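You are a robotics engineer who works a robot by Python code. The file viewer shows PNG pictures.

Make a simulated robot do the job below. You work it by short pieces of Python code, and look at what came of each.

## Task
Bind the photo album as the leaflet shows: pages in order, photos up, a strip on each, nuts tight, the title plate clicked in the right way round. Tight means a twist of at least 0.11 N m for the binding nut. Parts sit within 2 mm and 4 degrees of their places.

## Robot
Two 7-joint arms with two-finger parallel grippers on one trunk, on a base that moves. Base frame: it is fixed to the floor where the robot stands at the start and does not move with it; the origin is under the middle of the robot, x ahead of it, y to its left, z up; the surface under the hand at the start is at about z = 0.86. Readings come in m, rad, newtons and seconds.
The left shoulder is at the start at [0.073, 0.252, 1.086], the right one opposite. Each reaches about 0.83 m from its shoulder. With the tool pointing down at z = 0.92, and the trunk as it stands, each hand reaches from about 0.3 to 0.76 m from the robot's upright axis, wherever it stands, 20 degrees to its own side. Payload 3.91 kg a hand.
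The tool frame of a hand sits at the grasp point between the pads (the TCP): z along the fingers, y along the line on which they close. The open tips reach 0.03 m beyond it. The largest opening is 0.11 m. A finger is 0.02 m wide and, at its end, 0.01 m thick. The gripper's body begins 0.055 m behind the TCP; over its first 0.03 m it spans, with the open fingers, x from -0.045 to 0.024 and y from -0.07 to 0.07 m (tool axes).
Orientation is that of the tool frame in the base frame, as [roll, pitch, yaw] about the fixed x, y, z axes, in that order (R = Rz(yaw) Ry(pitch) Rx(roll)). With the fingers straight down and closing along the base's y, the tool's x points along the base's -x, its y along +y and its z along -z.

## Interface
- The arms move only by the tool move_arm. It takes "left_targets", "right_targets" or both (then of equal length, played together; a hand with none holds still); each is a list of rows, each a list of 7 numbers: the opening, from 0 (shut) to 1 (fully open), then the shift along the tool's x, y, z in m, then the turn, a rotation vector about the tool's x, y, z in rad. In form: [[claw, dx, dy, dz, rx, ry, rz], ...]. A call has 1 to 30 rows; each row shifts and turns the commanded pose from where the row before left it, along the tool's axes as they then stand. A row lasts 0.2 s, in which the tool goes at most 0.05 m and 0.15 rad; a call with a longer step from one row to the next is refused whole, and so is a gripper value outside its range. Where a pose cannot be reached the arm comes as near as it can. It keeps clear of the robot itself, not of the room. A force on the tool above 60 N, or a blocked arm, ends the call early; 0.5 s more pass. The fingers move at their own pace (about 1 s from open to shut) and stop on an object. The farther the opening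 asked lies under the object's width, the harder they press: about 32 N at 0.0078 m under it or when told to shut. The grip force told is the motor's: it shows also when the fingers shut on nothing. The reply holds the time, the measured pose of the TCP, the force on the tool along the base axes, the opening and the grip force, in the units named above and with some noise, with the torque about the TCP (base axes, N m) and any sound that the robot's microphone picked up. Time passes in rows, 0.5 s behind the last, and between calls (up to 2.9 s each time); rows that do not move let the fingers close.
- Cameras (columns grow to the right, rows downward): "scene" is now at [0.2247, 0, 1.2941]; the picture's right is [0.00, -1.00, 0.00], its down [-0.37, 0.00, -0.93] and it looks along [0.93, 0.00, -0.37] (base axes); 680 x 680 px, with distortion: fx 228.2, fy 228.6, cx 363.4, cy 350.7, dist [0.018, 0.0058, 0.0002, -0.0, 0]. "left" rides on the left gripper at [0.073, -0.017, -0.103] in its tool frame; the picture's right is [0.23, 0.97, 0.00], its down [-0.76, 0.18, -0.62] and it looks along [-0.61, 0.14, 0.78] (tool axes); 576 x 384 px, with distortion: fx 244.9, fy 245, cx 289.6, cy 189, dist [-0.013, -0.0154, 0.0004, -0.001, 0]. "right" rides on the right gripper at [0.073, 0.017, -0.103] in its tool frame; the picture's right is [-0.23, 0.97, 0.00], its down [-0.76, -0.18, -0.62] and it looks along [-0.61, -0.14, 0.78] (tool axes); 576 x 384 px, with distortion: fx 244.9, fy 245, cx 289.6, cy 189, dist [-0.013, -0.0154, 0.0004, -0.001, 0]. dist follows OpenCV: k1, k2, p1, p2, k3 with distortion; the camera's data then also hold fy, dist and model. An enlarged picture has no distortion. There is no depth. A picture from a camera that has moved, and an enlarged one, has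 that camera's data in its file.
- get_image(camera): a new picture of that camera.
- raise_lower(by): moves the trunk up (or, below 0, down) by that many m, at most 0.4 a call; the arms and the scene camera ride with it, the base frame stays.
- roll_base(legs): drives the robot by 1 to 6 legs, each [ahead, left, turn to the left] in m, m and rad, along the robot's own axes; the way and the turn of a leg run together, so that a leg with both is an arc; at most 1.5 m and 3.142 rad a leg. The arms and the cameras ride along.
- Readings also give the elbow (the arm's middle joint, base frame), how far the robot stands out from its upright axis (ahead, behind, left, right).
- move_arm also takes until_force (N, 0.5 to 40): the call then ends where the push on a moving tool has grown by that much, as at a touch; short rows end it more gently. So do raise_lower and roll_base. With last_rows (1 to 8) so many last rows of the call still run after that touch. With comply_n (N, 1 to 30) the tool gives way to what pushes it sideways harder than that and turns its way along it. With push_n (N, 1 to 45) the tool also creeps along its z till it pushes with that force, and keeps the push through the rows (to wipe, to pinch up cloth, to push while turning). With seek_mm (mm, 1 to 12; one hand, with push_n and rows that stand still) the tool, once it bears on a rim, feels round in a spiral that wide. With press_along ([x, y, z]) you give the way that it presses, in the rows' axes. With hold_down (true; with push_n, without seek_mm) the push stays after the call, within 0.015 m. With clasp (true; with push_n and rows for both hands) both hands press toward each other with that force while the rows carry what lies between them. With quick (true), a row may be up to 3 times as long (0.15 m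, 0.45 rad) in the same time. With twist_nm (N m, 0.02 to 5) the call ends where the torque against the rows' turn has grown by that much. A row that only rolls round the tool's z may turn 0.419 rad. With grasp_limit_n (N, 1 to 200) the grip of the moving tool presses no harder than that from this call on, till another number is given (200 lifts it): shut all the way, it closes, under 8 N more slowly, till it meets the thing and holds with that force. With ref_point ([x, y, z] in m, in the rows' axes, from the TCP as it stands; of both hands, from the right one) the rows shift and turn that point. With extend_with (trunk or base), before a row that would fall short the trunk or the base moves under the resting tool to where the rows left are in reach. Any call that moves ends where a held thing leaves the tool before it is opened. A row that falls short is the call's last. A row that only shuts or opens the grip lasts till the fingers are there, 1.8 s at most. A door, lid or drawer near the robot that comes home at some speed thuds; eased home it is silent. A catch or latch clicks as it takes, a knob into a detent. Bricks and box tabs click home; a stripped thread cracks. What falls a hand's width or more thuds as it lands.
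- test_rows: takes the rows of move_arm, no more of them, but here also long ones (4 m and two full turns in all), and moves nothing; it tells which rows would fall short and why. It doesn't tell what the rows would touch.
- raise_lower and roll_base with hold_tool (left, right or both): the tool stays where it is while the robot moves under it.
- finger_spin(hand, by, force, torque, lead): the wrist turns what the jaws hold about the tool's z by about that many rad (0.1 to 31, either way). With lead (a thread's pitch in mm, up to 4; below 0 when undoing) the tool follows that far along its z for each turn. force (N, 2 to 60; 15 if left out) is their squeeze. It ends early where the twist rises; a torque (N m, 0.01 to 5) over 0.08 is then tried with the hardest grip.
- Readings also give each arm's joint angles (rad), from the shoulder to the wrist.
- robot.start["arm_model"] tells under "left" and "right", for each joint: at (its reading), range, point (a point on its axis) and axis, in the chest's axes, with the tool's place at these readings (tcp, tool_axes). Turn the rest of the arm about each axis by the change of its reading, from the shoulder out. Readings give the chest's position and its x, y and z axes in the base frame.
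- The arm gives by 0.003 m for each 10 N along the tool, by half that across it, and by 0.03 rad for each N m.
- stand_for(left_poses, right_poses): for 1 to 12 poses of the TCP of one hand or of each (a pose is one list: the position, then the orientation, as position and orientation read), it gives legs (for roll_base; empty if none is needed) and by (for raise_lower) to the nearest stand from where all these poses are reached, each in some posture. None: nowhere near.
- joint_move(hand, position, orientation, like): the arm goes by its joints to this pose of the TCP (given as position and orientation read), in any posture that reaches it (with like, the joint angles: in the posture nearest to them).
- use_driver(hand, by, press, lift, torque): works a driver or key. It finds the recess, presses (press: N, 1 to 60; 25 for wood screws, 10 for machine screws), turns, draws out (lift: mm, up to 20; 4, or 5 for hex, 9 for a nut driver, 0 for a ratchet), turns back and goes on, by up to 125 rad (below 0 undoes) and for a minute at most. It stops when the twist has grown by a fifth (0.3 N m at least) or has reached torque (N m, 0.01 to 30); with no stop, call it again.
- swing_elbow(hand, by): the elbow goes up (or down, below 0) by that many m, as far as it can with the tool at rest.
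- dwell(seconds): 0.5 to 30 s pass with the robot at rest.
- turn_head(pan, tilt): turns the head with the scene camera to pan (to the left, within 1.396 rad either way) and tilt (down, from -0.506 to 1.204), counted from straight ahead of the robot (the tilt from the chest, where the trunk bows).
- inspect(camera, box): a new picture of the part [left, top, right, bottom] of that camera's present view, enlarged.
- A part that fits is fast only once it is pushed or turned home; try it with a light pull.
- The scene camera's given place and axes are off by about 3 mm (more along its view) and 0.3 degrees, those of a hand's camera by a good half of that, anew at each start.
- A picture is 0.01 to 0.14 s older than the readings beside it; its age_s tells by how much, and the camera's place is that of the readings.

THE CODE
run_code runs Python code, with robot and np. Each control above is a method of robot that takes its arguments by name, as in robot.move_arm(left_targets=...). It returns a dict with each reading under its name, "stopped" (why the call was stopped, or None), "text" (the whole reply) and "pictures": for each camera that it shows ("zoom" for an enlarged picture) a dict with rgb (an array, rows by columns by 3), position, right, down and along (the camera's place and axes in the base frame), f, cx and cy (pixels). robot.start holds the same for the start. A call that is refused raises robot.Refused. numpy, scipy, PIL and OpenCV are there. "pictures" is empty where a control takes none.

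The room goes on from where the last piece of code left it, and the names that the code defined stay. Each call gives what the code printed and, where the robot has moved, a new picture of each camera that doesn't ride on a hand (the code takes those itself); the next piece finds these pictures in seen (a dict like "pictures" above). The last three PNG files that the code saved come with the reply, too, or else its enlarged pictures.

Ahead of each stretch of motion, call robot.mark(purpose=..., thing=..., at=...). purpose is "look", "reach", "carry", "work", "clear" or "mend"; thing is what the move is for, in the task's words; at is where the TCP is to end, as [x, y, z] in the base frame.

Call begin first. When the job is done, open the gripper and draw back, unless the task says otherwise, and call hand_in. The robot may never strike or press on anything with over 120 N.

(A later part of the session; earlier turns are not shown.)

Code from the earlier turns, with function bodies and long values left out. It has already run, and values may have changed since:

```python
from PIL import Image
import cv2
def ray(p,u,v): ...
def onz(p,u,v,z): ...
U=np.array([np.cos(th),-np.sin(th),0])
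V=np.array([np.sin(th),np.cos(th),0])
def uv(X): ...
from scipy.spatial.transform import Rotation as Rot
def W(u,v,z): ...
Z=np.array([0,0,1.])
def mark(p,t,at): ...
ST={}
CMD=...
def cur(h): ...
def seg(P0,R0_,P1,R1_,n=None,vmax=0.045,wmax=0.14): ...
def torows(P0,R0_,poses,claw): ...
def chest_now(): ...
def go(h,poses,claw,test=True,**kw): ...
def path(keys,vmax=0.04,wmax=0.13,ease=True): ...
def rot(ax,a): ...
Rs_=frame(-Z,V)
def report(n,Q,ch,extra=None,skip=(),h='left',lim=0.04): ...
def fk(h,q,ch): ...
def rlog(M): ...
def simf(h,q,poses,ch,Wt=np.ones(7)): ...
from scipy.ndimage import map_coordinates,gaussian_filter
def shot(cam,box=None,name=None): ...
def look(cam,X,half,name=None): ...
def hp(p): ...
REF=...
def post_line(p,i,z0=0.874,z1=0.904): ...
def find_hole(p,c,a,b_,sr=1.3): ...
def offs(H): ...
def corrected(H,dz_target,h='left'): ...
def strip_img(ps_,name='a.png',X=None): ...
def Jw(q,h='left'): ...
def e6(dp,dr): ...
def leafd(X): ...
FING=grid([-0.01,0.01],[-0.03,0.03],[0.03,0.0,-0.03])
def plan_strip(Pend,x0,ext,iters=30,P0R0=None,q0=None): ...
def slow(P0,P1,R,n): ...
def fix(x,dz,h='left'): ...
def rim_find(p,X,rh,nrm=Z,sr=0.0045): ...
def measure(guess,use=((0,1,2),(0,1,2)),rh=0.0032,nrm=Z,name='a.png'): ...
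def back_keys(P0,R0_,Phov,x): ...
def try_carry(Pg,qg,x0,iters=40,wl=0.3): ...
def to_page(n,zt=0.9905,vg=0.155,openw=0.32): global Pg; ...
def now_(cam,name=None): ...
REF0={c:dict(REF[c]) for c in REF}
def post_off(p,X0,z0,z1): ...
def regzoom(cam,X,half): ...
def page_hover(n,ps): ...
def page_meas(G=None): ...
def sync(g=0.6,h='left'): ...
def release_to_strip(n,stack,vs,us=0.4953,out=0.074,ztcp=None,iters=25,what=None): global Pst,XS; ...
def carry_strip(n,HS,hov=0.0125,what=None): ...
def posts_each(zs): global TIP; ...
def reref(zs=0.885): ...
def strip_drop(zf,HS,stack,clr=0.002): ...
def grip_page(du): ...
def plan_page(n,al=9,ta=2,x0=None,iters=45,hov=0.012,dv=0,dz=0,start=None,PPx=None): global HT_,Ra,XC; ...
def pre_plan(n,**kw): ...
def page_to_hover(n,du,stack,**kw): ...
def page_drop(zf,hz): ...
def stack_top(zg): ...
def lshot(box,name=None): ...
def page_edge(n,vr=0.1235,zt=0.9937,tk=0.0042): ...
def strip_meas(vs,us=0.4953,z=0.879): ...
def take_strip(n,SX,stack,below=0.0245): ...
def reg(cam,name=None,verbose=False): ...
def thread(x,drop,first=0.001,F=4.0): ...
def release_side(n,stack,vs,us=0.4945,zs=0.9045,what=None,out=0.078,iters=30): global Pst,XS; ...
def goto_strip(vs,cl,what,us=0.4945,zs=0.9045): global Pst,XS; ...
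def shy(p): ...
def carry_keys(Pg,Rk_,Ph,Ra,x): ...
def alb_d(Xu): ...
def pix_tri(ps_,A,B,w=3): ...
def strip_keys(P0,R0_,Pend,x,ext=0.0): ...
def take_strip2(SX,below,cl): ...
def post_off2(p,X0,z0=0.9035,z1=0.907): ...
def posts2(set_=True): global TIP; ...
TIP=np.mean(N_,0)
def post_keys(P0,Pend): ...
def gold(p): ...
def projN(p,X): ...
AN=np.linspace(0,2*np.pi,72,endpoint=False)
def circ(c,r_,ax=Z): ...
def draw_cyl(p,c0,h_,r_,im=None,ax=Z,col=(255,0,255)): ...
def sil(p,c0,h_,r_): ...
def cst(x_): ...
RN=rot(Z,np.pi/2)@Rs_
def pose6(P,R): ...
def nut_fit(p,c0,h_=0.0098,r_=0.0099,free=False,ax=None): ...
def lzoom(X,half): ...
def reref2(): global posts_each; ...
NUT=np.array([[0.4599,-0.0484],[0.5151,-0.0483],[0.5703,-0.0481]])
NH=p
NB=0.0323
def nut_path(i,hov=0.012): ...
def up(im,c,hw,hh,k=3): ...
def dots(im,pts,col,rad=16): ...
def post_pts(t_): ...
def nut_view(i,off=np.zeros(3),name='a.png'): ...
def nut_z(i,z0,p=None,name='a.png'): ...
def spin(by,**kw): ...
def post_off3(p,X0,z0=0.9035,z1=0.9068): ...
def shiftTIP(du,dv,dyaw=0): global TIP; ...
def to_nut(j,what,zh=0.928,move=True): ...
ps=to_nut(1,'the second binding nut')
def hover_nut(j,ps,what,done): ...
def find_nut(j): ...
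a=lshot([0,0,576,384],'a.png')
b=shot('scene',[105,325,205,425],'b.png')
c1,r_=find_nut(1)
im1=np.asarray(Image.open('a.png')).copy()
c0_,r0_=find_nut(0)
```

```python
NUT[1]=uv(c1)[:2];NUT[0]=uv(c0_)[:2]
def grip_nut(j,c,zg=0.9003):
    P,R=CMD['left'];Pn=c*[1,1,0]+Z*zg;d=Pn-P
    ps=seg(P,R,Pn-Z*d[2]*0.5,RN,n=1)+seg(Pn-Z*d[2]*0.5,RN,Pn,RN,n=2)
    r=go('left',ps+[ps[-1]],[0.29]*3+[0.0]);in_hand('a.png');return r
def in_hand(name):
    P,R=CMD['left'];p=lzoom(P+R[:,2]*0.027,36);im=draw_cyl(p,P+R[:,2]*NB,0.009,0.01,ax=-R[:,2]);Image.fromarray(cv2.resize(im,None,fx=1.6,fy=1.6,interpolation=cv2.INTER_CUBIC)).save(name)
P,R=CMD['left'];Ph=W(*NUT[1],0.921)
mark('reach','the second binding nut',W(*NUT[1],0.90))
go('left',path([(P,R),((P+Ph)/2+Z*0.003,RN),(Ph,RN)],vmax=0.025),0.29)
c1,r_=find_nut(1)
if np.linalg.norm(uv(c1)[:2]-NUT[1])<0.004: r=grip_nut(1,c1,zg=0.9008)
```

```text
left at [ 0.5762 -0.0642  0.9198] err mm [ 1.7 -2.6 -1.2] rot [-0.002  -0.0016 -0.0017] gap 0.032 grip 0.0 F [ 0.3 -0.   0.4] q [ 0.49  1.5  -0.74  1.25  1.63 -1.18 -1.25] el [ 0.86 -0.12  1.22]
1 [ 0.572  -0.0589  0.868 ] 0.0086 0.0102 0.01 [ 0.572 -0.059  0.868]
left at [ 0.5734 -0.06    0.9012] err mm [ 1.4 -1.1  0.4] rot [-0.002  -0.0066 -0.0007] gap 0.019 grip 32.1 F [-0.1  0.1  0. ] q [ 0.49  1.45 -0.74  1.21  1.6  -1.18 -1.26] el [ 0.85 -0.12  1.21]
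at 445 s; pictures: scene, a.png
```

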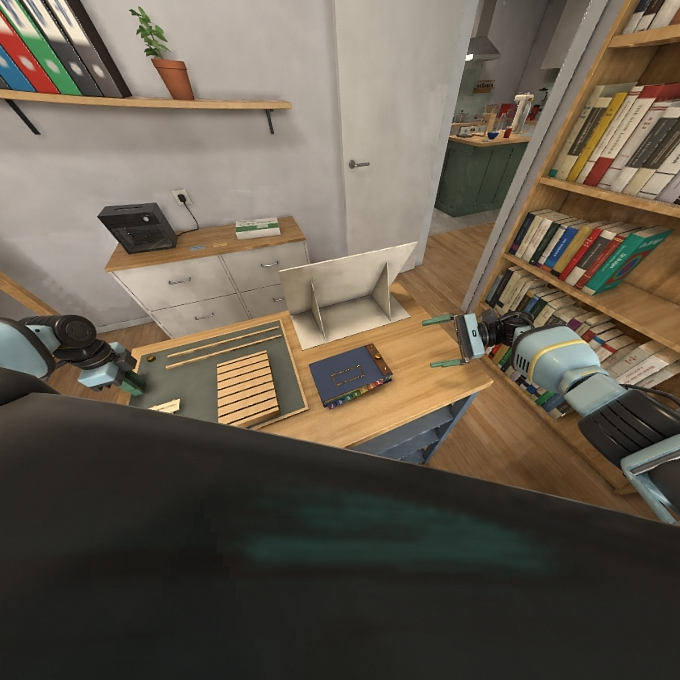

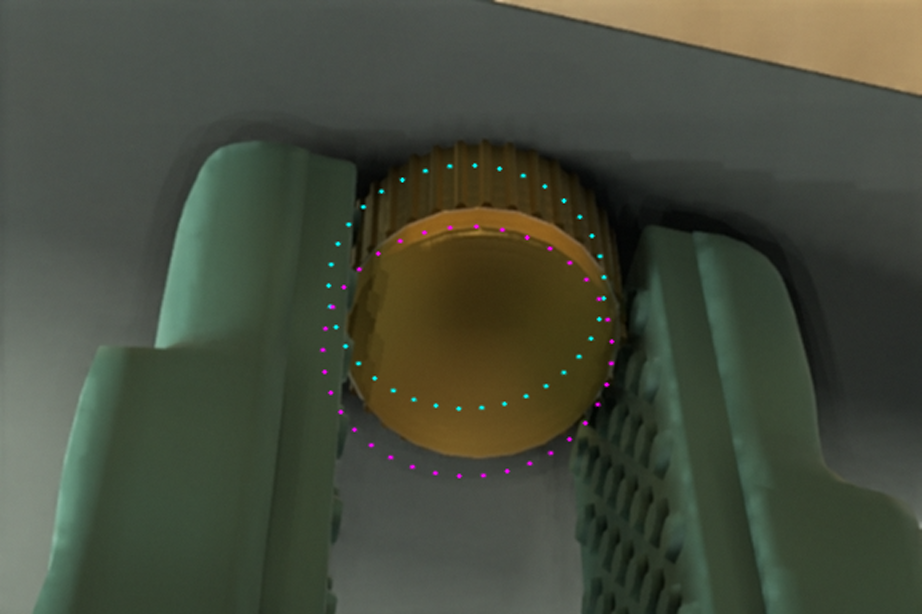

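```python
def rim_pts(p,cT,R):
    """nut outline pieces seen from the hand camera: near bottom rim, near top rim, far top rim"""
    ex,ey,ez=R.T;an=np.linspace(-0.9,0.9,25);arc=lambda sg,r_,dz:cT-ez*dz+r_*(sg*np.cos(an)[:,None]*ex+np.sin(an)[:,None]*ey)
    return arc
def hand_fit(p,P,R,x0=(0,0,NB),geo=(0.0101,0.0100,0.0090,0.0105),freegeo=False):
    im=np.log(gaussian_filter(np.asarray(p['rgb']).astype(float),(1.2,1.2,0))+20);g_=np.sqrt(np.linalg.norm(np.hypot(np.gradient(im,axis=0),np.gradient(im,axis=1)),axis=2))
    def pts(x_,geo):
        arc=rim_pts(p,P+R@x_,R);return [projN(p,arc(1,geo[0],0)),projN(p,arc(1,geo[2]+0.0006,geo[1])),projN(p,arc(-1,geo[2],geo[3])),projN(p,arc(1,geo[2]-0.0002,geo[3]+0.0005))]
    return pts,g_
P,R=CMD['left'];p2=lzoom(P+R[:,2]*0.027,36);NH2=p2
def tool_cam(p,P,R):
    q=dict(p);q['position']=R.T@(np.array(p['position'])-P)
    for k_ in('right','down','along'): q[k_]=R.T@np.array(p[k_])
    return q
T1=tool_cam(NH,W(0.5703,-0.0481,0.9003),RN);T2=tool_cam(NH2,P,R)
print(T1['position'],T2['position'],T1['cx'],T2['cx'],T1['cy'],T2['cy'],T1['f'],T2['f'])
# similarity between the two in-hand pictures, on the gold mask (fingers hide the same parts)
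def prof(p):
    g_=gold(p);out=[]
    m=g_>0.07;ys,xs=np.nonzero(m);xc=int(xs.mean())
    col=m[:,xc-12:xc+13];return xs.min(),xs.max(),np.mean([np.nonzero(c_)[0].min() for c_ in col.T]),np.mean([np.nonzero(c_)[0].max() for c_ in col.T]),m.sum()
print(prof(NH),prof(NH2))
for T_,pp in((T1,NH),(T2,NH2)):
    _,_,y0,y1,_=prof(pp);best=[]
    for zb in np.arange(0.026,0.036,0.0001):
        for x_ in np.arange(-0.004,0.005,0.00005):
            lo=projN(T_,np.array([x_,0,zb])+0.0102*np.c_[np.cos(AN),np.sin(AN),0*AN])[:,1].min();hi=projN(T_,np.array([x_,0,zb-0.0100])+0.0093*np.c_[np.cos(AN),np.sin(AN),0*AN])[:,1].max()
            best.append((abs(lo-y0)+abs(hi-y1),x_,zb))
    print(np.round(min(best),5))
look('scene',P-Z*0.02,20,'b.png');
```

```text
[ 0.0731 -0.0184 -0.1011] [ 0.0731 -0.0184 -0.1011] 279.9 279.9 389.0 389.0 1302.6 1302.6
(np.int64(212), np.int64(404), np.float64(100.56), np.float64(293.2), np.int64(29455)) (np.int64(215), np.int64(575), np.float64(0.0), np.float64(276.4), np.int64(37117))
[ 0.2119 -0.001   0.0345]
[72.5276  0.005   0.0293]
at 445 s; pictures: b.png
```

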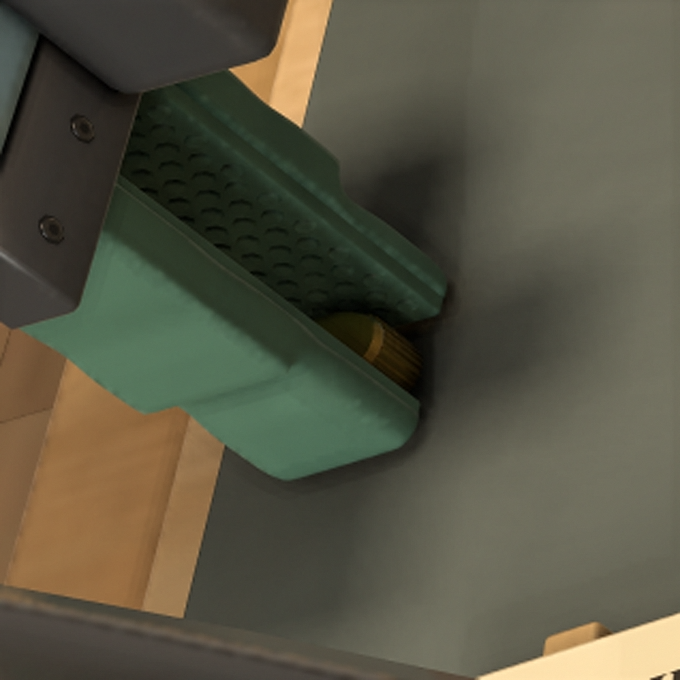

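```python
def posts3(idx=(0,2)):
    ps_=[regzoom('scene',TIP[1]-Z*0.004,18),regzoom('right',TIP[1]-Z*0.006,40)];A=[];b_=[];ws=[]
    for k_ in(0,1):
        for i in idx:
            c,w_=post_off3(ps_[k_],TIP[i]);o,d=ray(ps_[k_],*c);n=np.cross(d,Z);n/=np.linalg.norm(n);nu=uv(n)
            ws.append(round(float(w_),1))
            if 4.3<w_<5.6: A.append([nu[0],nu[1],nu[1]*0.046*(1-i)]);b_.append(n@(o-TIP[i]))
    A=np.array(A);b_=np.array(b_);x_=np.linalg.lstsq(np.vstack([A,[0,0,0.004]]),np.r_[b_,0],rcond=None)[0];print('posts',(x_[:2]*1000).round(2),round(x_[2],4),ws,'res',((A@x_-b_)*1000).round(2));shiftTIP(*x_);print([uv(t_)[:2].round(4).tolist() for t_ in TIP])
posts3();posts3()
def nut_path(i,hov=0.012,off=np.zeros(3),nb=NB):
    P,R=CMD['left'];Pe=TIP[i]+Z*(0.0025+hov+nb)-off;u0=uv(P)[0]
    k=[(P,R),(P+Z*0.035+V*0.004,R),(W(0.55*u0+0.45*uv(Pe)[0]+0.02,0.22,0.98),RN),(Pe+Z*0.02-V*0.05-U*0.004,RN),(Pe+Z*0.008,RN)]
    ps=path(k)+[(Pe,RN)];Q,E=simf('left',np.array(ST['left_joint angles']),ps,chest_now());report('plan',Q[2:],chest_now(),FING,lim=0.045);print(round(E,4),Q[-1].round(2));return ps
sync(0.5);OFF=-V*0.0021;ps=nut_path(2,off=OFF,nb=0.032)
Qe=simf('left',np.array(ST['left_joint angles']),ps+[(ps[-1][0]-Z*0.02,RN)],chest_now())[0][-1]
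Qs,E=simf('left',Qe,[(ps[-1][0]-Z*0.02,rot(Z,-a_)@RN) for a_ in np.arange(0,2.9,0.2)],chest_now());report('spin',Qs,chest_now(),lim=0.07)
```

```text
posts [-0.66 -0.4 ] -0.0023 [4.4, 4.2, 4.8, 4.7] res [ 0.  0. -0.]
[[0.8032, 0.5843], [0.7572, 0.5838], [0.7111, 0.5834]]
posts [ 0.01 -0.06] 0.0005 [4.4, 4.3, 4.8, 4.9] res [-0. -0.  0.]
[[0.8032, 0.5842], [0.7572, 0.5837], [0.7111, 0.5833]]
plan 18 q [ 1.25  0.1  -1.    0.97  0.9  -1.69 -0.27] el [0.82 0.3  1.13] dq 0.18 min|j6| 1.28 {'hand-rhand': 0.044, 'held-posts': 0.016}
0.0001 [ 1.25  0.1  -1.    0.97  0.9  -1.69 -0.27]
spin 15 q [ 1.38  0.15 -1.37  0.93  1.22 -1.5  -3.  ] el [0.8  0.29 1.16] dq 0.2 min|j6| 1.5 {'fore-rhand': 0.044, 'fore2-rhand': 0.047, 'wrist-rhand': 0.048, 'hand-rhand': 0.033}
at 445 s; pictures: 850_zoom.png, 851_zoom.png, 853_zoom.png
```

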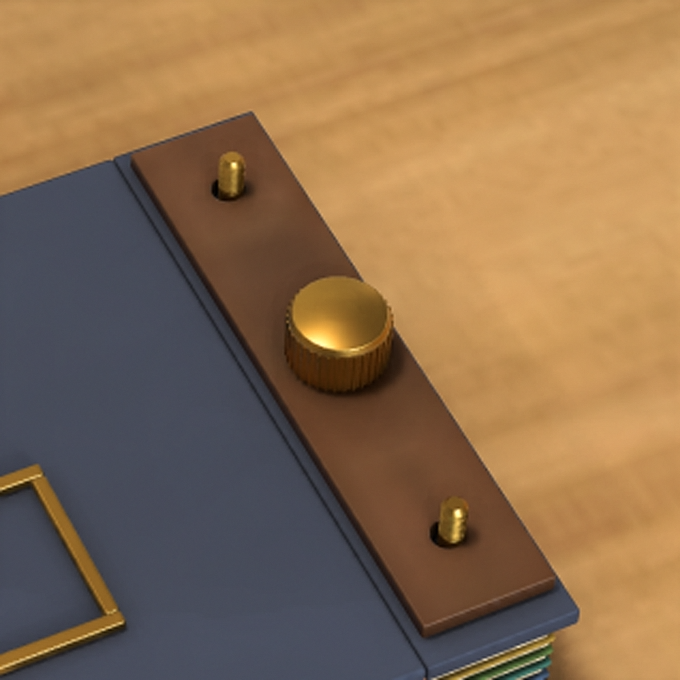

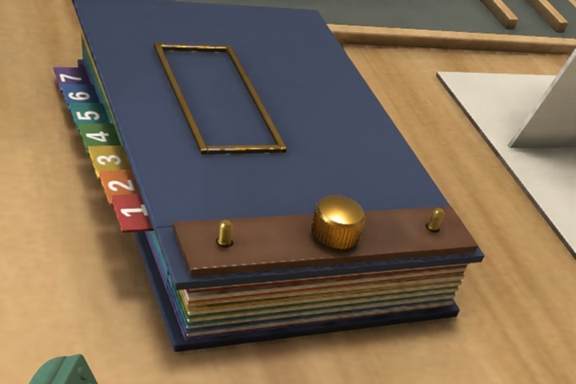

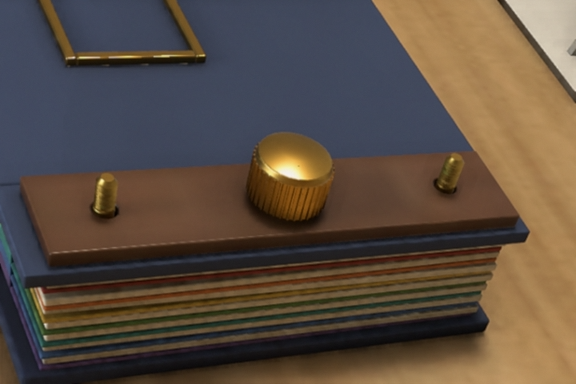

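```python
mark('carry','the second binding nut',TIP[2]+Z*0.03)
r=go('left',ps,0.0)
def left_view(i,off,nb,name='b.png'):
    out=[];P,R=CMD['left']
    for j in range(3):
        try: p=lzoom(TIP[j]+Z*(0.006 if j==i else 0),32)
        except Exception as e: continue
        im,f_=up(np.asarray(p['rgb']).astype(np.uint8),projN(p,TIP[j]+Z*(0.01 if j==i else -0.003)),110,120,2);dots(im,f_(projN(p,post_pts(TIP[j]))),(255,255,255),12)
        if j==i or j in DONE:
            c0=P-Z*nb+off if j==i else TIP[j]*[1,1,0]+Z*0.8995;dots(im,f_(projN(p,circ(c0,0.01)[::2])),(0,255,255));dots(im,f_(projN(p,circ(c0+Z*0.0105,0.0098)[::2])),(255,0,255))
        out.append(im)
    Image.fromarray(np.hstack(out)).save(name)
DONE=[1]
def nut_view(i,off=np.zeros(3),name='a.png',zb=None,tool=None):
    P,R=CMD['left'];c0=TIP[i]*[1,1,0]+Z*zb+off;out=[]
    for p in(regzoom('scene',TIP[i]+Z*0.008,14),regzoom('right',TIP[i]+Z*0.008,32)):
        im,f_=up(np.asarray(p['rgb']).astype(np.uint8),projN(p,TIP[i]+Z*0.008),120,120,2)
        dots(im,f_(projN(p,circ(c0,0.0101)[::2])),(0,255,255));dots(im,f_(projN(p,circ(c0+Z*0.0105,0.0101)[::2])),(255,0,255));dots(im,f_(projN(p,post_pts(TIP[i]))),(255,255,255),12);out.append(im)
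    Image.fromarray(np.hstack(out)).save(name)
nut_view(2,zb=CMD['left'][0][2]-0.032);left_view(2,OFF,0.032)
```

```text
left at [0.7099 0.5869 0.9544] err mm [-1.2  1.6  0.7] rot [ 0.001   0.0036 -0.0017] gap 0.019 grip 31.6 F [-0.1  0.3  0.1] q [ 1.28  0.12 -1.06  0.96  0.96 -1.66 -0.26] el [0.81 0.29 1.13]
at 449 s; pictures: scene, a.png, b.png
```

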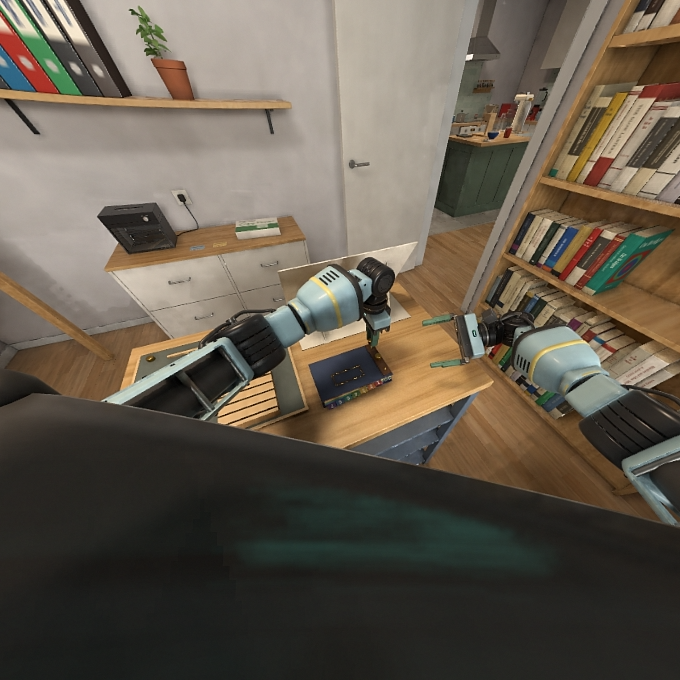

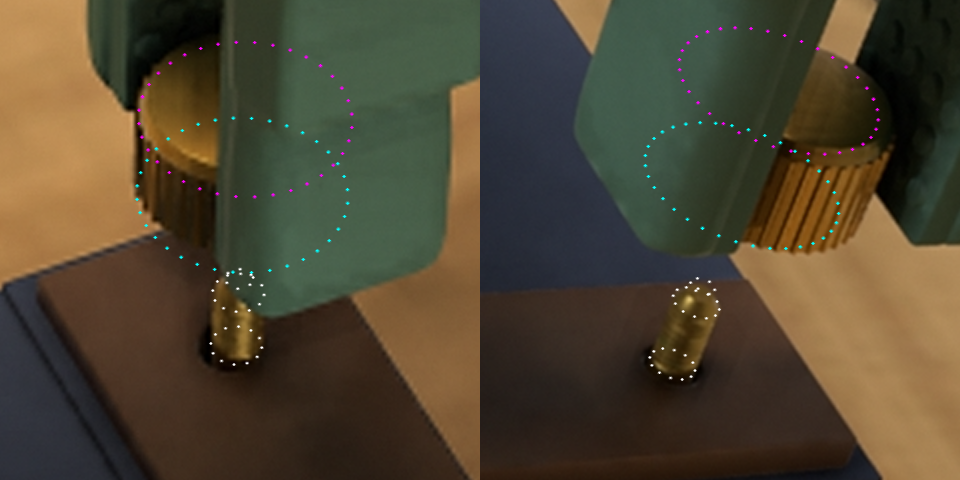

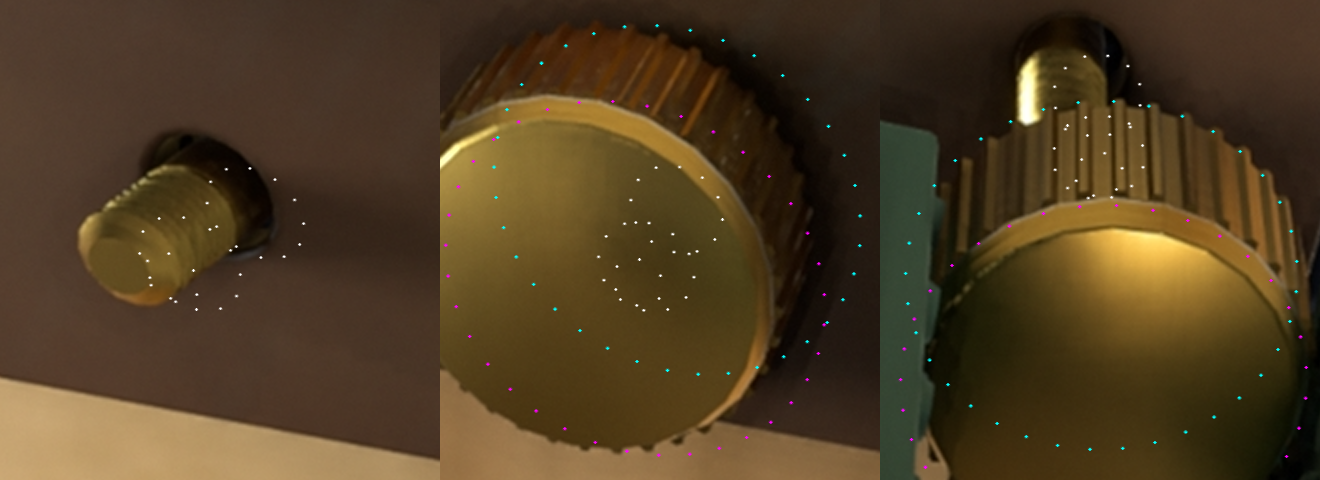

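```python
P,R=CMD['left'];P1=P+W(0.002,-0.0007,-0.008)
r=go('left',seg(P,R,P1,R,n=2),0.0)
nut_view(2,zb=CMD['left'][0][2]-0.032)
```

```text
left at [0.7124 0.5854 0.9458] err mm [-0.7  0.7  0.1] rot [ 0.003   0.0036 -0.0017] gap 0.019 grip 32.4 F [-0.2  0.6 -0.9] q [ 1.26  0.12 -1.07  0.97  0.96 -1.65 -0.25] el [0.81 0.29 1.13]
at 450 s; pictures: scene, a.png
```

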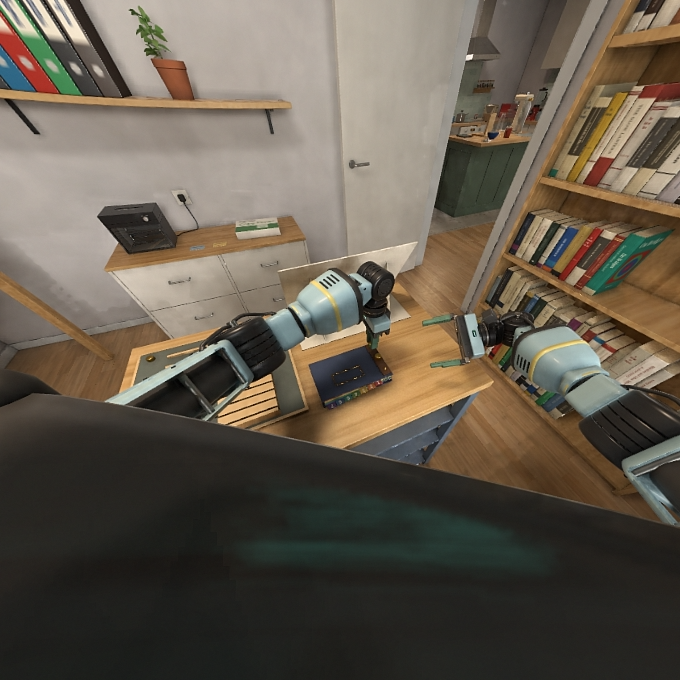

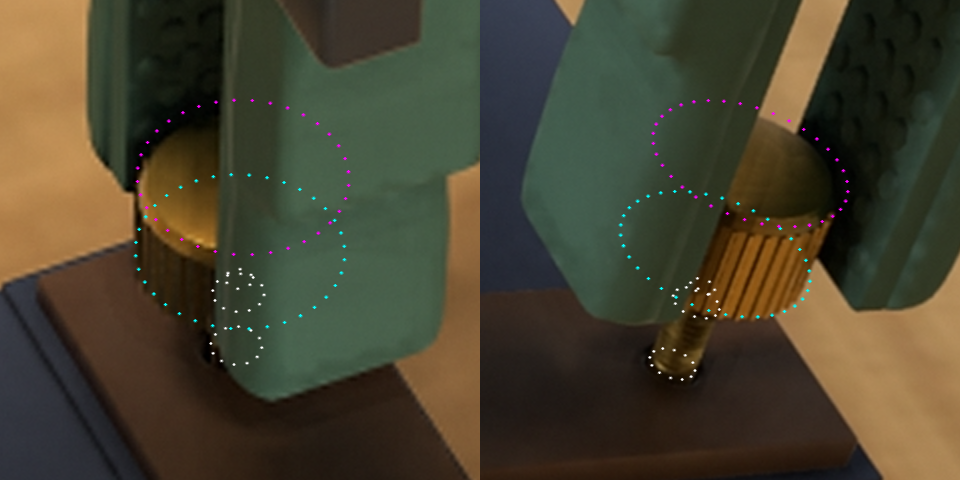

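```python
def seat_nut(i,dxy,drop,nb):
    P,R=CMD['left'];z_start=cur('left')[0][2];P1=P+W(dxy[0],dxy[1],-0.002);P2=P1-Z*(drop-0.002)
    r=go('left',[(P1,R)]+seg(P1,R,P2,R,n=max(2,int(np.ceil((drop-0.002)/0.0022)))),0.0,until_force=3)
    dz=z_start-cur('left')[0][2];print('down',dz)
    if r['stopped']: CMD['left']=(P2*[1,1,0]+Z*(P[2]-dz),R)
    nut_view(i,zb=0.9046);return r
r=seat_nut(2,(-0.0002,0),0.011,0.032);in_hand('b.png')
```

```text
STOPPED stopped in row 6 (left hand): the force on the tool changed by as much as was asked; the commanded pose now lies on the row's line, as far along as the tool got
left at [0.7112 0.5844 0.9378] err mm [-1.7 -0.3  3.1] rot [ 0.001   0.0016 -0.0017] gap 0.019 grip 32.6 F [0.8 1.1 0.4] q [ 1.26  0.11 -1.07  0.95  0.95 -1.63 -0.26] el [0.81 0.3  1.13]
  > stopped in row 6 (left hand): the force on the tool changed by as much as was asked; the commanded pose now lies on the row's line, as far along as the tool got
down 0.008000000000000007
at 452 s; pictures: scene, a.png, b.png
```

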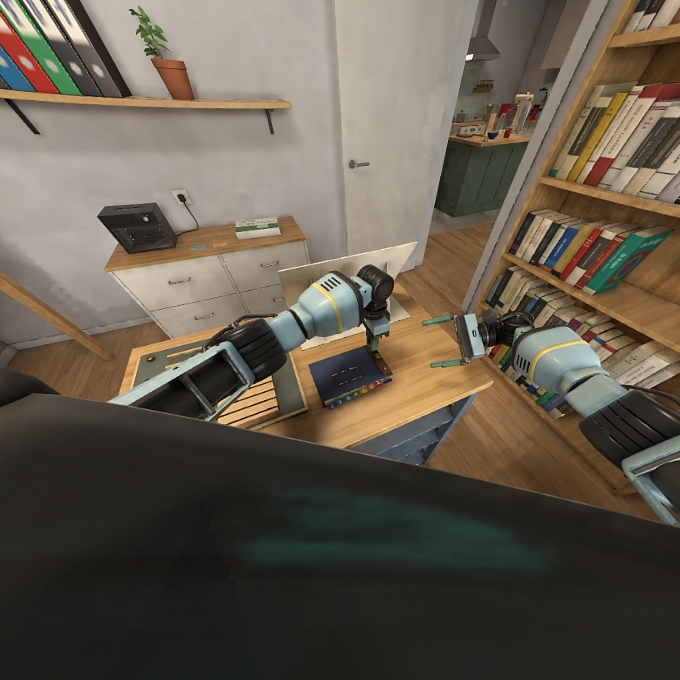

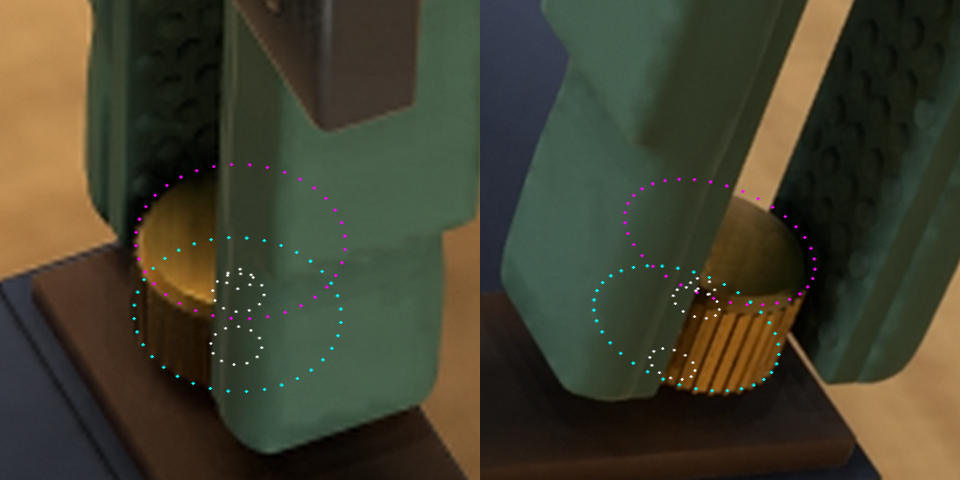

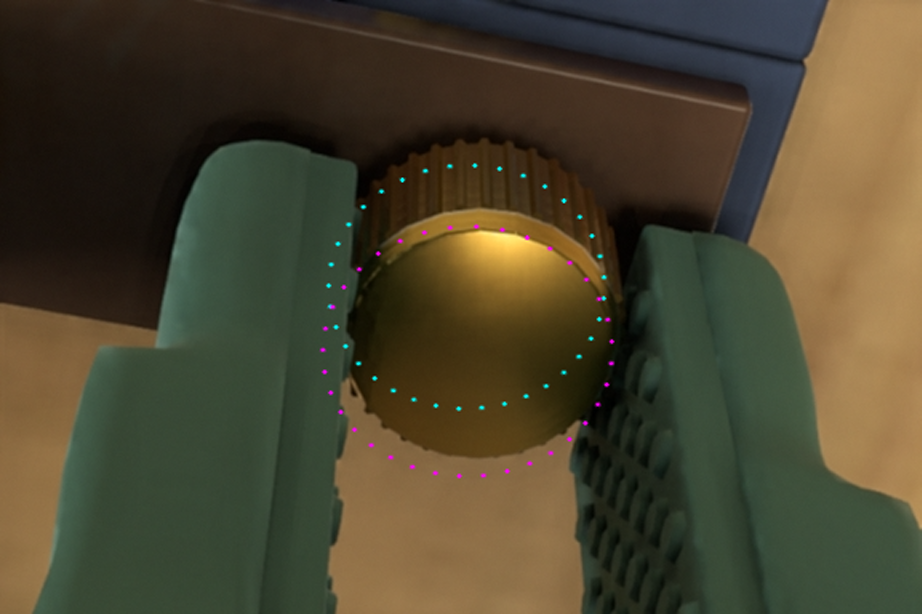

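```python
def fing_view(i,Pt,name='a.png',R=None,g=0.0095):
    out=[];R=CMD['left'][1] if R is None else R
    for p in(regzoom('scene',TIP[i]+Z*0.004,14),regzoom('right',TIP[i]+Z*0.004,32)):
        im,f_=up(np.asarray(p['rgb']).astype(np.uint8),projN(p,TIP[i]+Z*0.0),130,120,2)
        for sy in(-1,1):
            l_=np.linspace(0,1,9)[:,None];cs=[np.array(c_) for c_ in([-0.01,sy*g,0.03],[0.01,sy*g,0.03],[0.01,sy*(g+0.01),0.03],[-0.01,sy*(g+0.01),0.03])]
            for k_ in range(4): dots(im,f_(projN(p,Pt+(cs[k_]+(cs[(k_+1)%4]-cs[k_])*l_)@R.T)),(255,255,255),14)
        out.append(im)
    Image.fromarray(np.hstack(out)).save(name)
fing_view(2,TIP[2]*[1,1,0]+V*0.0021+Z*(0.9044+0.031))
```

```text
at 452 s; pictures: a.png
```

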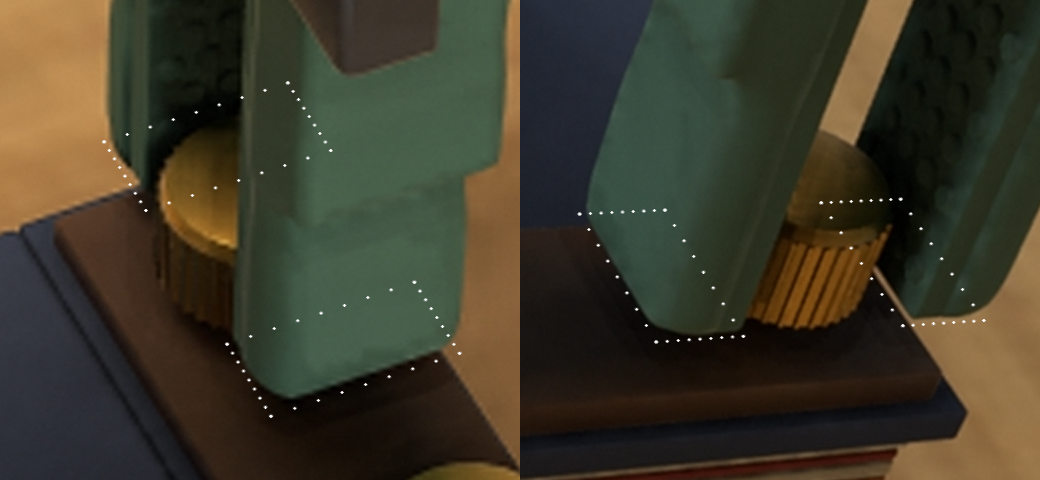

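```python
P,R=CMD['left'];mark('work','the second binding nut',P-V*0.002-Z*0.004)
r=go('left',[(P,R),(P+W(0,-0.002,0.0007),R)],0.27);in_hand('c.png')
r=spin(31,force=15,lead=0.8,torque=0.16)
p=[shot('scene',REF0['scene']['box'],'a.png'),shot('right',REF0['right']['box'],'b.png')]
```

```text
left at [0.7112 0.5817 0.9367] err mm [-1.7 -1.  -1.7] rot [ 0.003   0.0036 -0.0017] gap 0.0299 grip 0.0 F [-0.1  0.4 -0.8] q [ 1.25  0.12 -1.07  0.96  0.95 -1.64 -0.26] el [0.82 0.29 1.12]
t 516.7 None [0.7115 0.5824 0.9356] [ 0.006 -0.014 -2.451] gap 0.031 q [ 1.24  0.1  -1.01  0.93  0.9  -1.66 -2.74] el [0.82 0.29 1.12]
  > fingers rolled: 21.293
  > strokes: 8
at 517 s; pictures: scene, c.png, a.png, b.png
```

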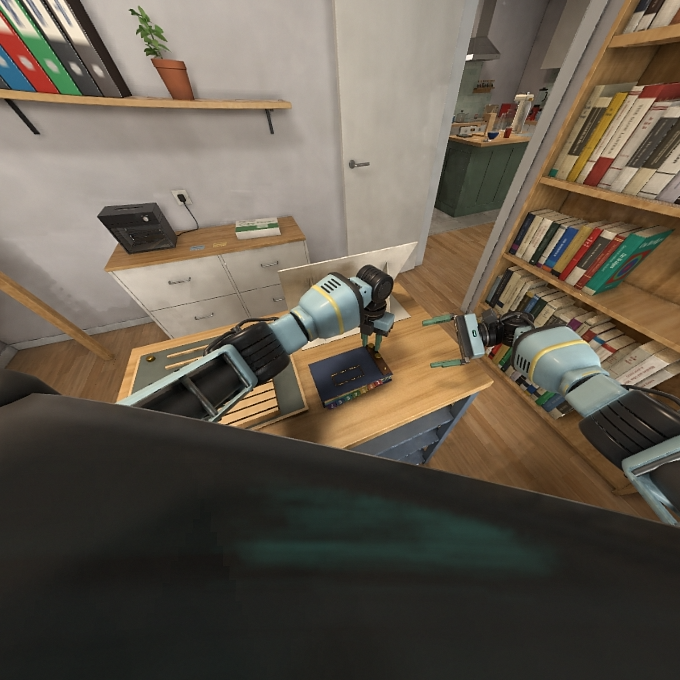

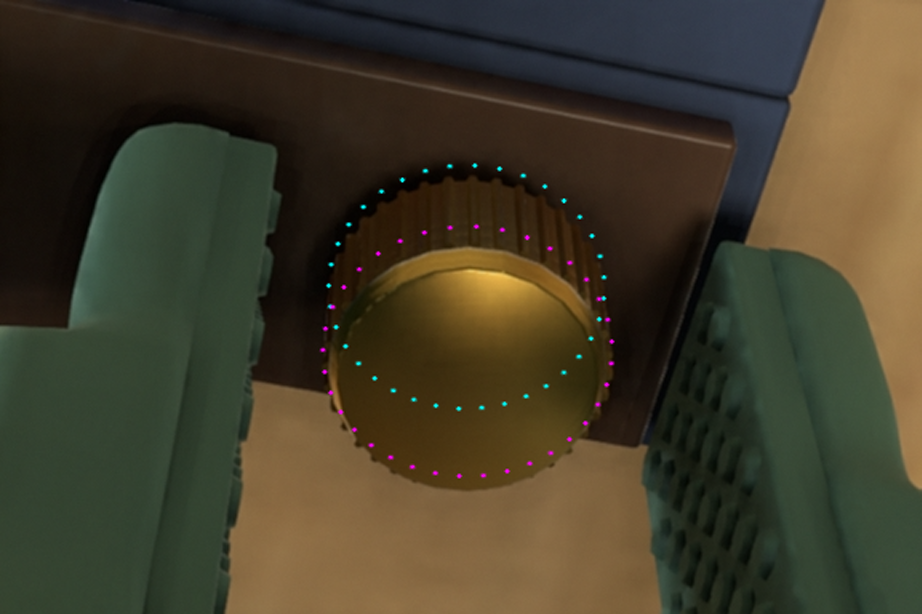

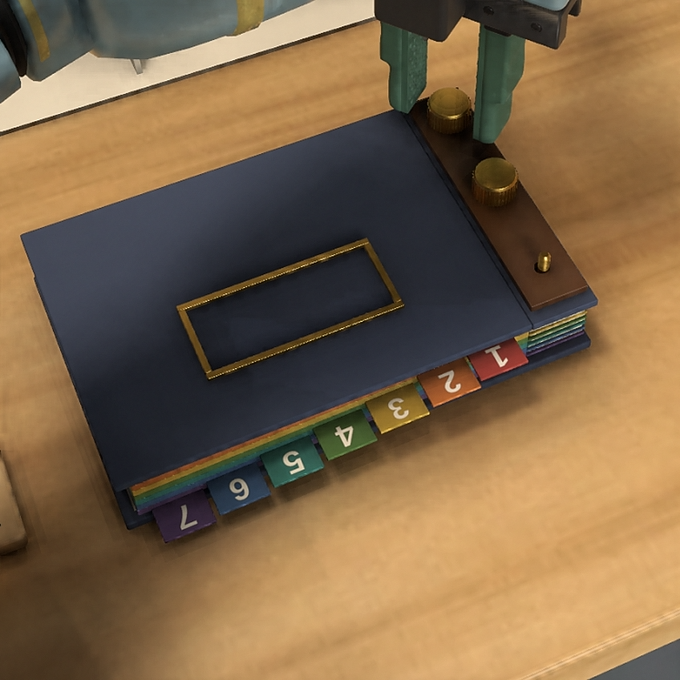

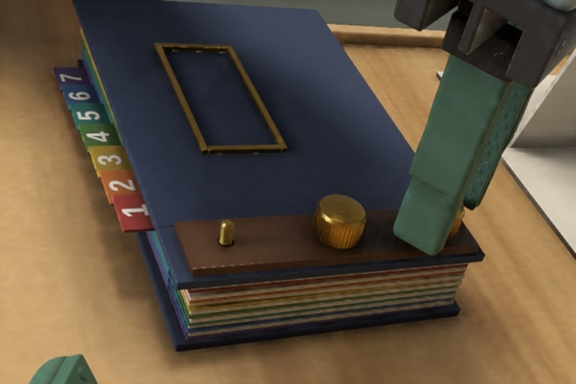

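```python
r=spin(21,force=15,lead=0.8,torque=0.16)
p=[shot('scene',REF0['scene']['box'],'a.png'),shot('right',REF0['right']['box'],'b.png')]
```

```text
t 588.8 the twist at the wrist rose to the torque asked for [0.7127 0.5828 0.9346] [-0.028 -0.008  0.769] gap 0.0303 q [ 1.06 -0.13 -0.41  0.91  0.26 -1.83  0.22] el [0.87 0.33 1.08]
  > fingers rolled: 13.526
  > strokes: 8
  > stopped: the twist at the wrist rose to the torque asked for
at 589 s; pictures: scene, a.png, b.png
```

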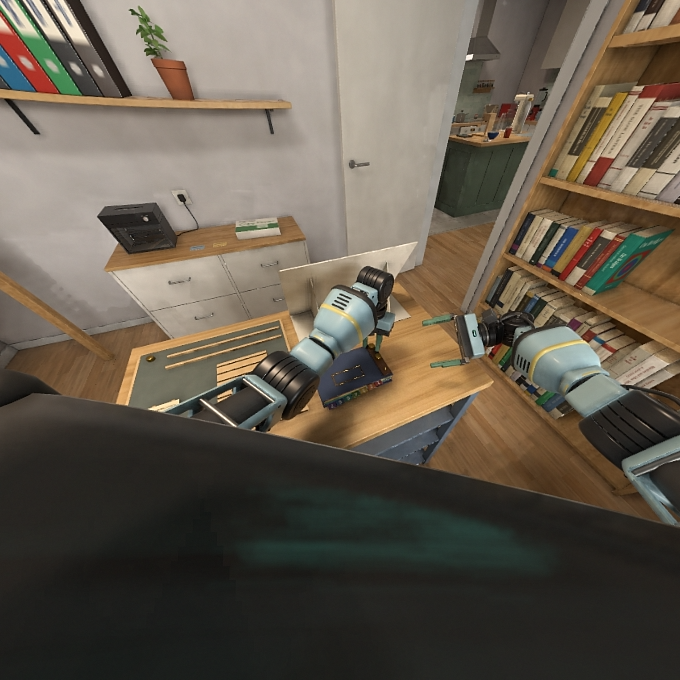

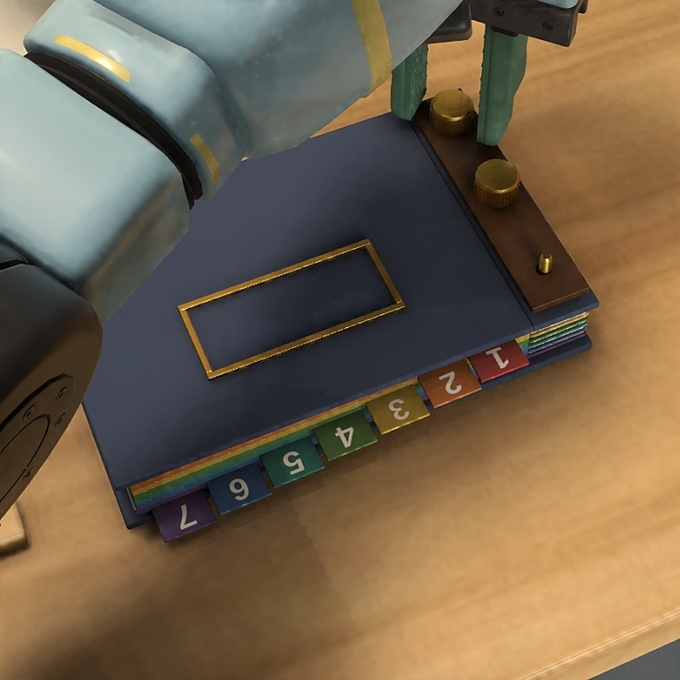

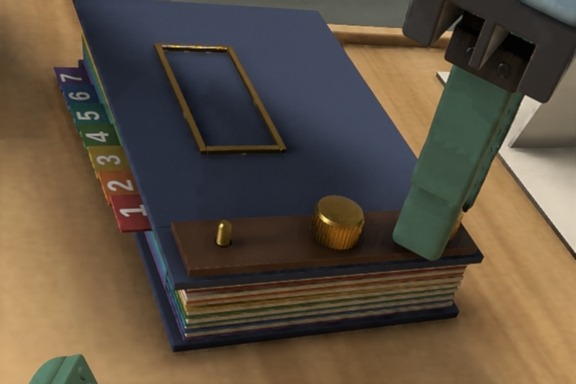

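```python
ps_=[look('scene',TIP[1]-Z*0.002,15),look('right',TIP[1]-Z*0.004,36)]
Image.fromarray(np.asarray(ps_[0]['rgb']).astype(np.uint8)).resize((1020,1020),Image.BICUBIC).save('a.png');Image.fromarray(np.asarray(ps_[1]['rgb']).astype(np.uint8)).resize((1152,768),Image.BICUBIC).save('b.png')
p=ps_[0]
def top_fit(p,c0,r_=0.0099):
    im=np.log(gaussian_filter(np.asarray(p['rgb']).astype(float),(1,1,0))+20);g_=np.sqrt(np.linalg.norm(np.hypot(np.gradient(im,axis=0),np.gradient(im,axis=1)),axis=2))
    ring=projN(p,circ(c0,r_));best=max((map_coordinates(g_,[ring[:,1]+dy,ring[:,0]+dx],order=1).mean(),dx,dy) for dx in np.arange(-16,16,0.5) for dy in np.arange(-16,16,0.5));return projN(p,c0)+best[1:]
# template match of the two nuts
c1=projN(p,TIP[1]*[1,1,0]+Z*0.905);c2=projN(p,TIP[2]*[1,1,0]+Z*0.905);print(c1,c2,projN(p,TIP[2]*[1,1,0]+Z*0.906)-c2)
for i in(1,2):
    c=top_fit(p,TIP[i]*[1,1,0]+Z*0.910);print(i,c,uv(onz(p,*c,0.910)).round(4))
print(uv(onz(p,*top_fit(p,TIP[0]*[1,1,0]+Z*0.8995,0.0031),0.8995)).round(4))
```

```text
[334.8964 339.7087] [229.0216 173.1747] [ 0.1391 -3.4395]
1 [341.7108 320.1627] [0.757 0.585 0.91 ]
2 [234.7198 153.9039] [0.711  0.5844 0.91  ]
[0.8025 0.585  0.8995]
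at 589 s; pictures: a.png, b.png
```

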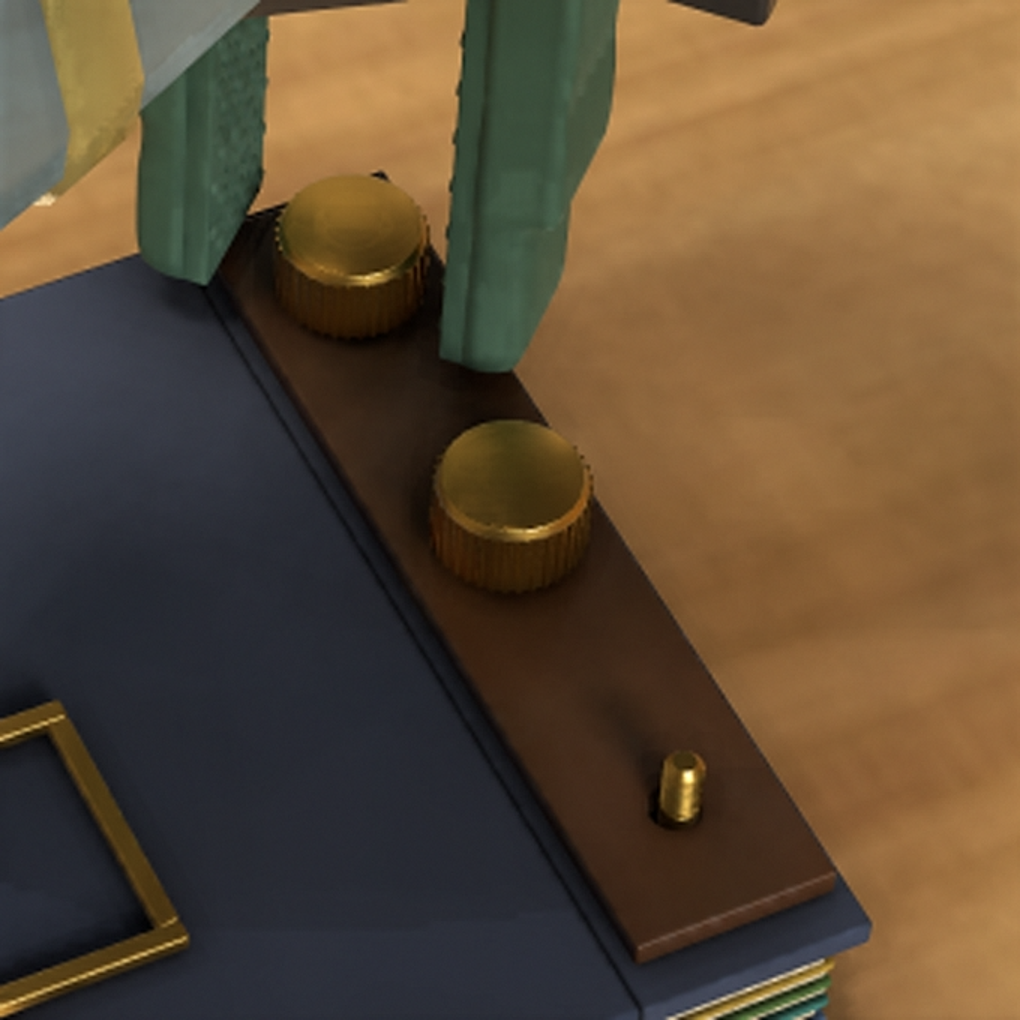

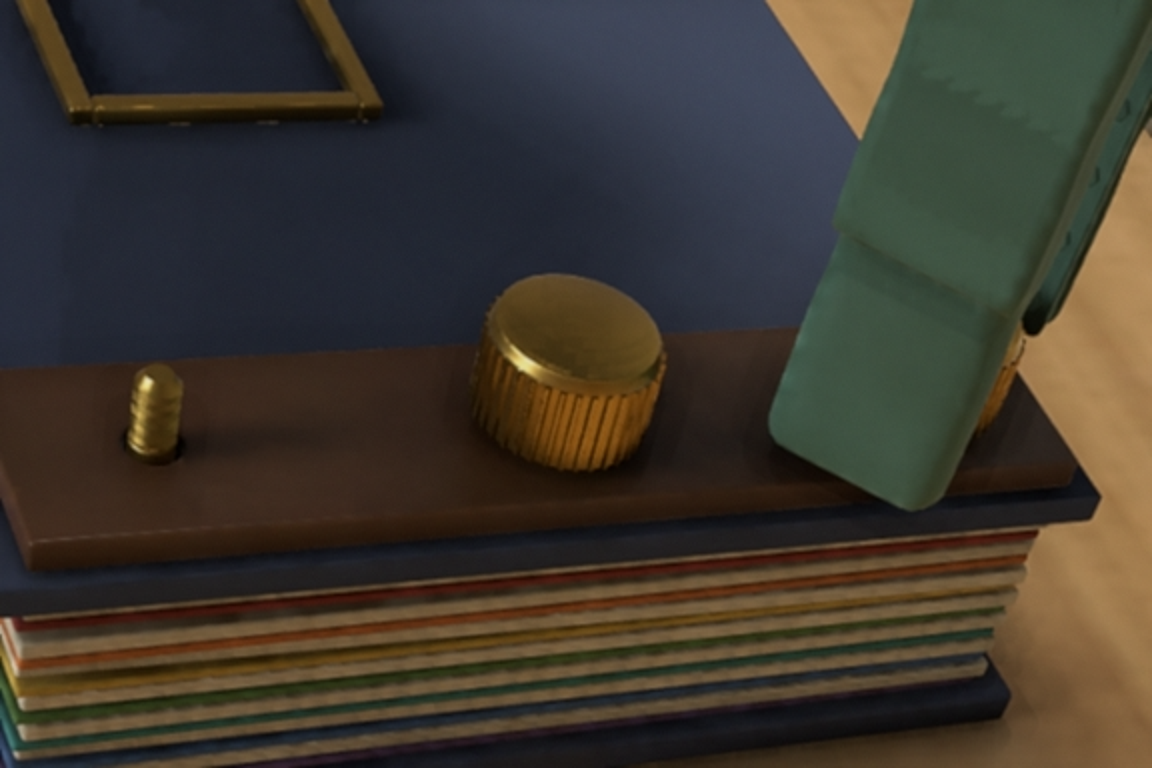

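```python
ey=np.array([0,1.,0]);P,R=cur('left');CMD['left']=(P,R);ch=chest_now();q0=np.array(ST['left_joint angles'])
def far_path(tau,yaw,c,zh=0.028):
    P,R=CMD['left'];Rp=rot(Z,np.radians(yaw))@Rs_@rot(ey,-np.radians(tau));Pp=W(c[0],c[1],0.8752)-Rp[:,2]*0.0265;Ph=Pp+Z*zh
    rv=rlog(Rp@R.T);Rf=lambda f_:Rot.from_rotvec(rv*f_).as_matrix()@R
    k=[(P,R),(P+Z*0.035,R),(W(0.68,0.44,0.985),Rf(0.2)),(W(0.59,0.2,0.98),Rf(0.6)),(Ph+W(0.02,0.05,0.03),Rf(0.97)),(Ph,Rp)]
    return path(k),Pp,Rp
for tau in(11,13,15,17):
    ps,Pp,Rp=far_path(tau,196,NUT[0]);Q,E=simf('left',q0,ps+[(Pp,Rp)],ch);pts=fk('left',Q[-1],ch)[2]
    print(tau,round(E,4),round(np.linalg.norm(pts[5]-pts[1]),3),end=' ');report('',Q[2:],ch,FING,lim=0.04)
    print(robot.test_rows(left_targets=torows(*CMD['left'],ps+[(Pp,Rp)],0.29))['text'])
print(uv(onz(a,410,114,0.874)),uv(onz(a,300,88,0.868)),uv(onz(a,390,120,0.868)))
```

```text
11 0.0002 0.621  19 q [ 0.76  0.97 -0.14  0.71  0.79 -1.35  0.29] el [ 0.81 -0.02  1.12] dq 0.18 min|j6| 1.35 {'held-table': 0.01}
every row is in reach
13 0.0002 0.614  19 q [ 0.69  0.98 -0.11  0.79  0.79 -1.34  0.33] el [ 0.81 -0.03  1.11] dq 0.17 min|j6| 1.34 {'held-table': 0.01}
every row is in reach
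15 0.0002 0.608  19 q [ 0.63  0.98 -0.07  0.85  0.78 -1.32  0.36] el [ 0.82 -0.03  1.11] dq 0.16 min|j6| 1.32 {'held-table': 0.009}
every row is in reach
17 0.0002 0.601  19 q [ 0.57  0.98 -0.03  0.91  0.77 -1.3   0.39] el [ 0.83 -0.04  1.1 ] dq 0.15 min|j6| 1.3 {'held-table': 0.009}
every row is in reach
[ 0.4289 -0.0913  0.874 ] [ 0.5149 -0.089   0.868 ] [ 0.4379 -0.0823  0.868 ]
at 589 s; pictures: scene
```

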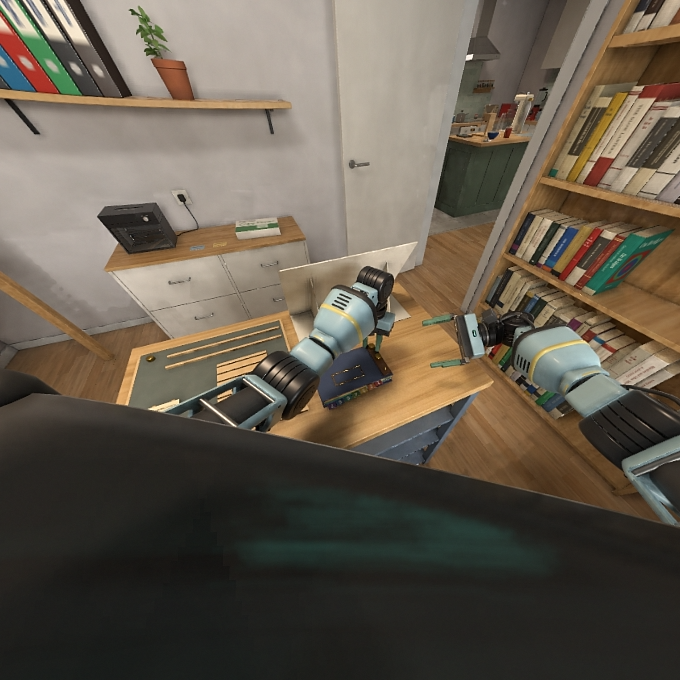

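```python
ps,Pp,Rp=far_path(11,196,NUT[0])
mark('clear','the second binding nut',ps[1][0]);go('left',ps[:2],0.28)
mark('reach','the third binding nut',Pp);go('left',ps[2:],0.27)
sync(0.8);a=lshot([0,0,576,384],'b.png');c0_,r0_=find_nut(0)
reref2();look('right',TIP[1]-Z*0.004,40,'c.png');
```

```text
left at [0.706  0.5611 0.9757] err mm [-2.2 -0.3 -2. ] rot [-0.0028  0.0066  0.0051] gap 0.0303 grip 0.0 F [-0.4  0.8 -0.1] q [ 1.04 -0.08 -0.38  1.1   0.26 -1.98  0.28] el [0.87 0.32 1.07]
left at [ 0.4639 -0.0478  0.9286] err mm [ 0.1  0.3 -0.6] rot [-0.0003 -0.0011  0.0014] gap 0.0303 grip 0.1 F [-0.3 -0.1  0.5] q [ 0.82  1.12 -0.49  0.8   1.08 -1.32  0.4 ] el [ 0.81 -0.04  1.15]
0 [ 0.458  -0.0521  0.868 ] 0.009 0.0101 0.011 [ 0.4579 -0.0521  0.868 ]
at 594 s; pictures: scene, b.png, a.png, c.png
```

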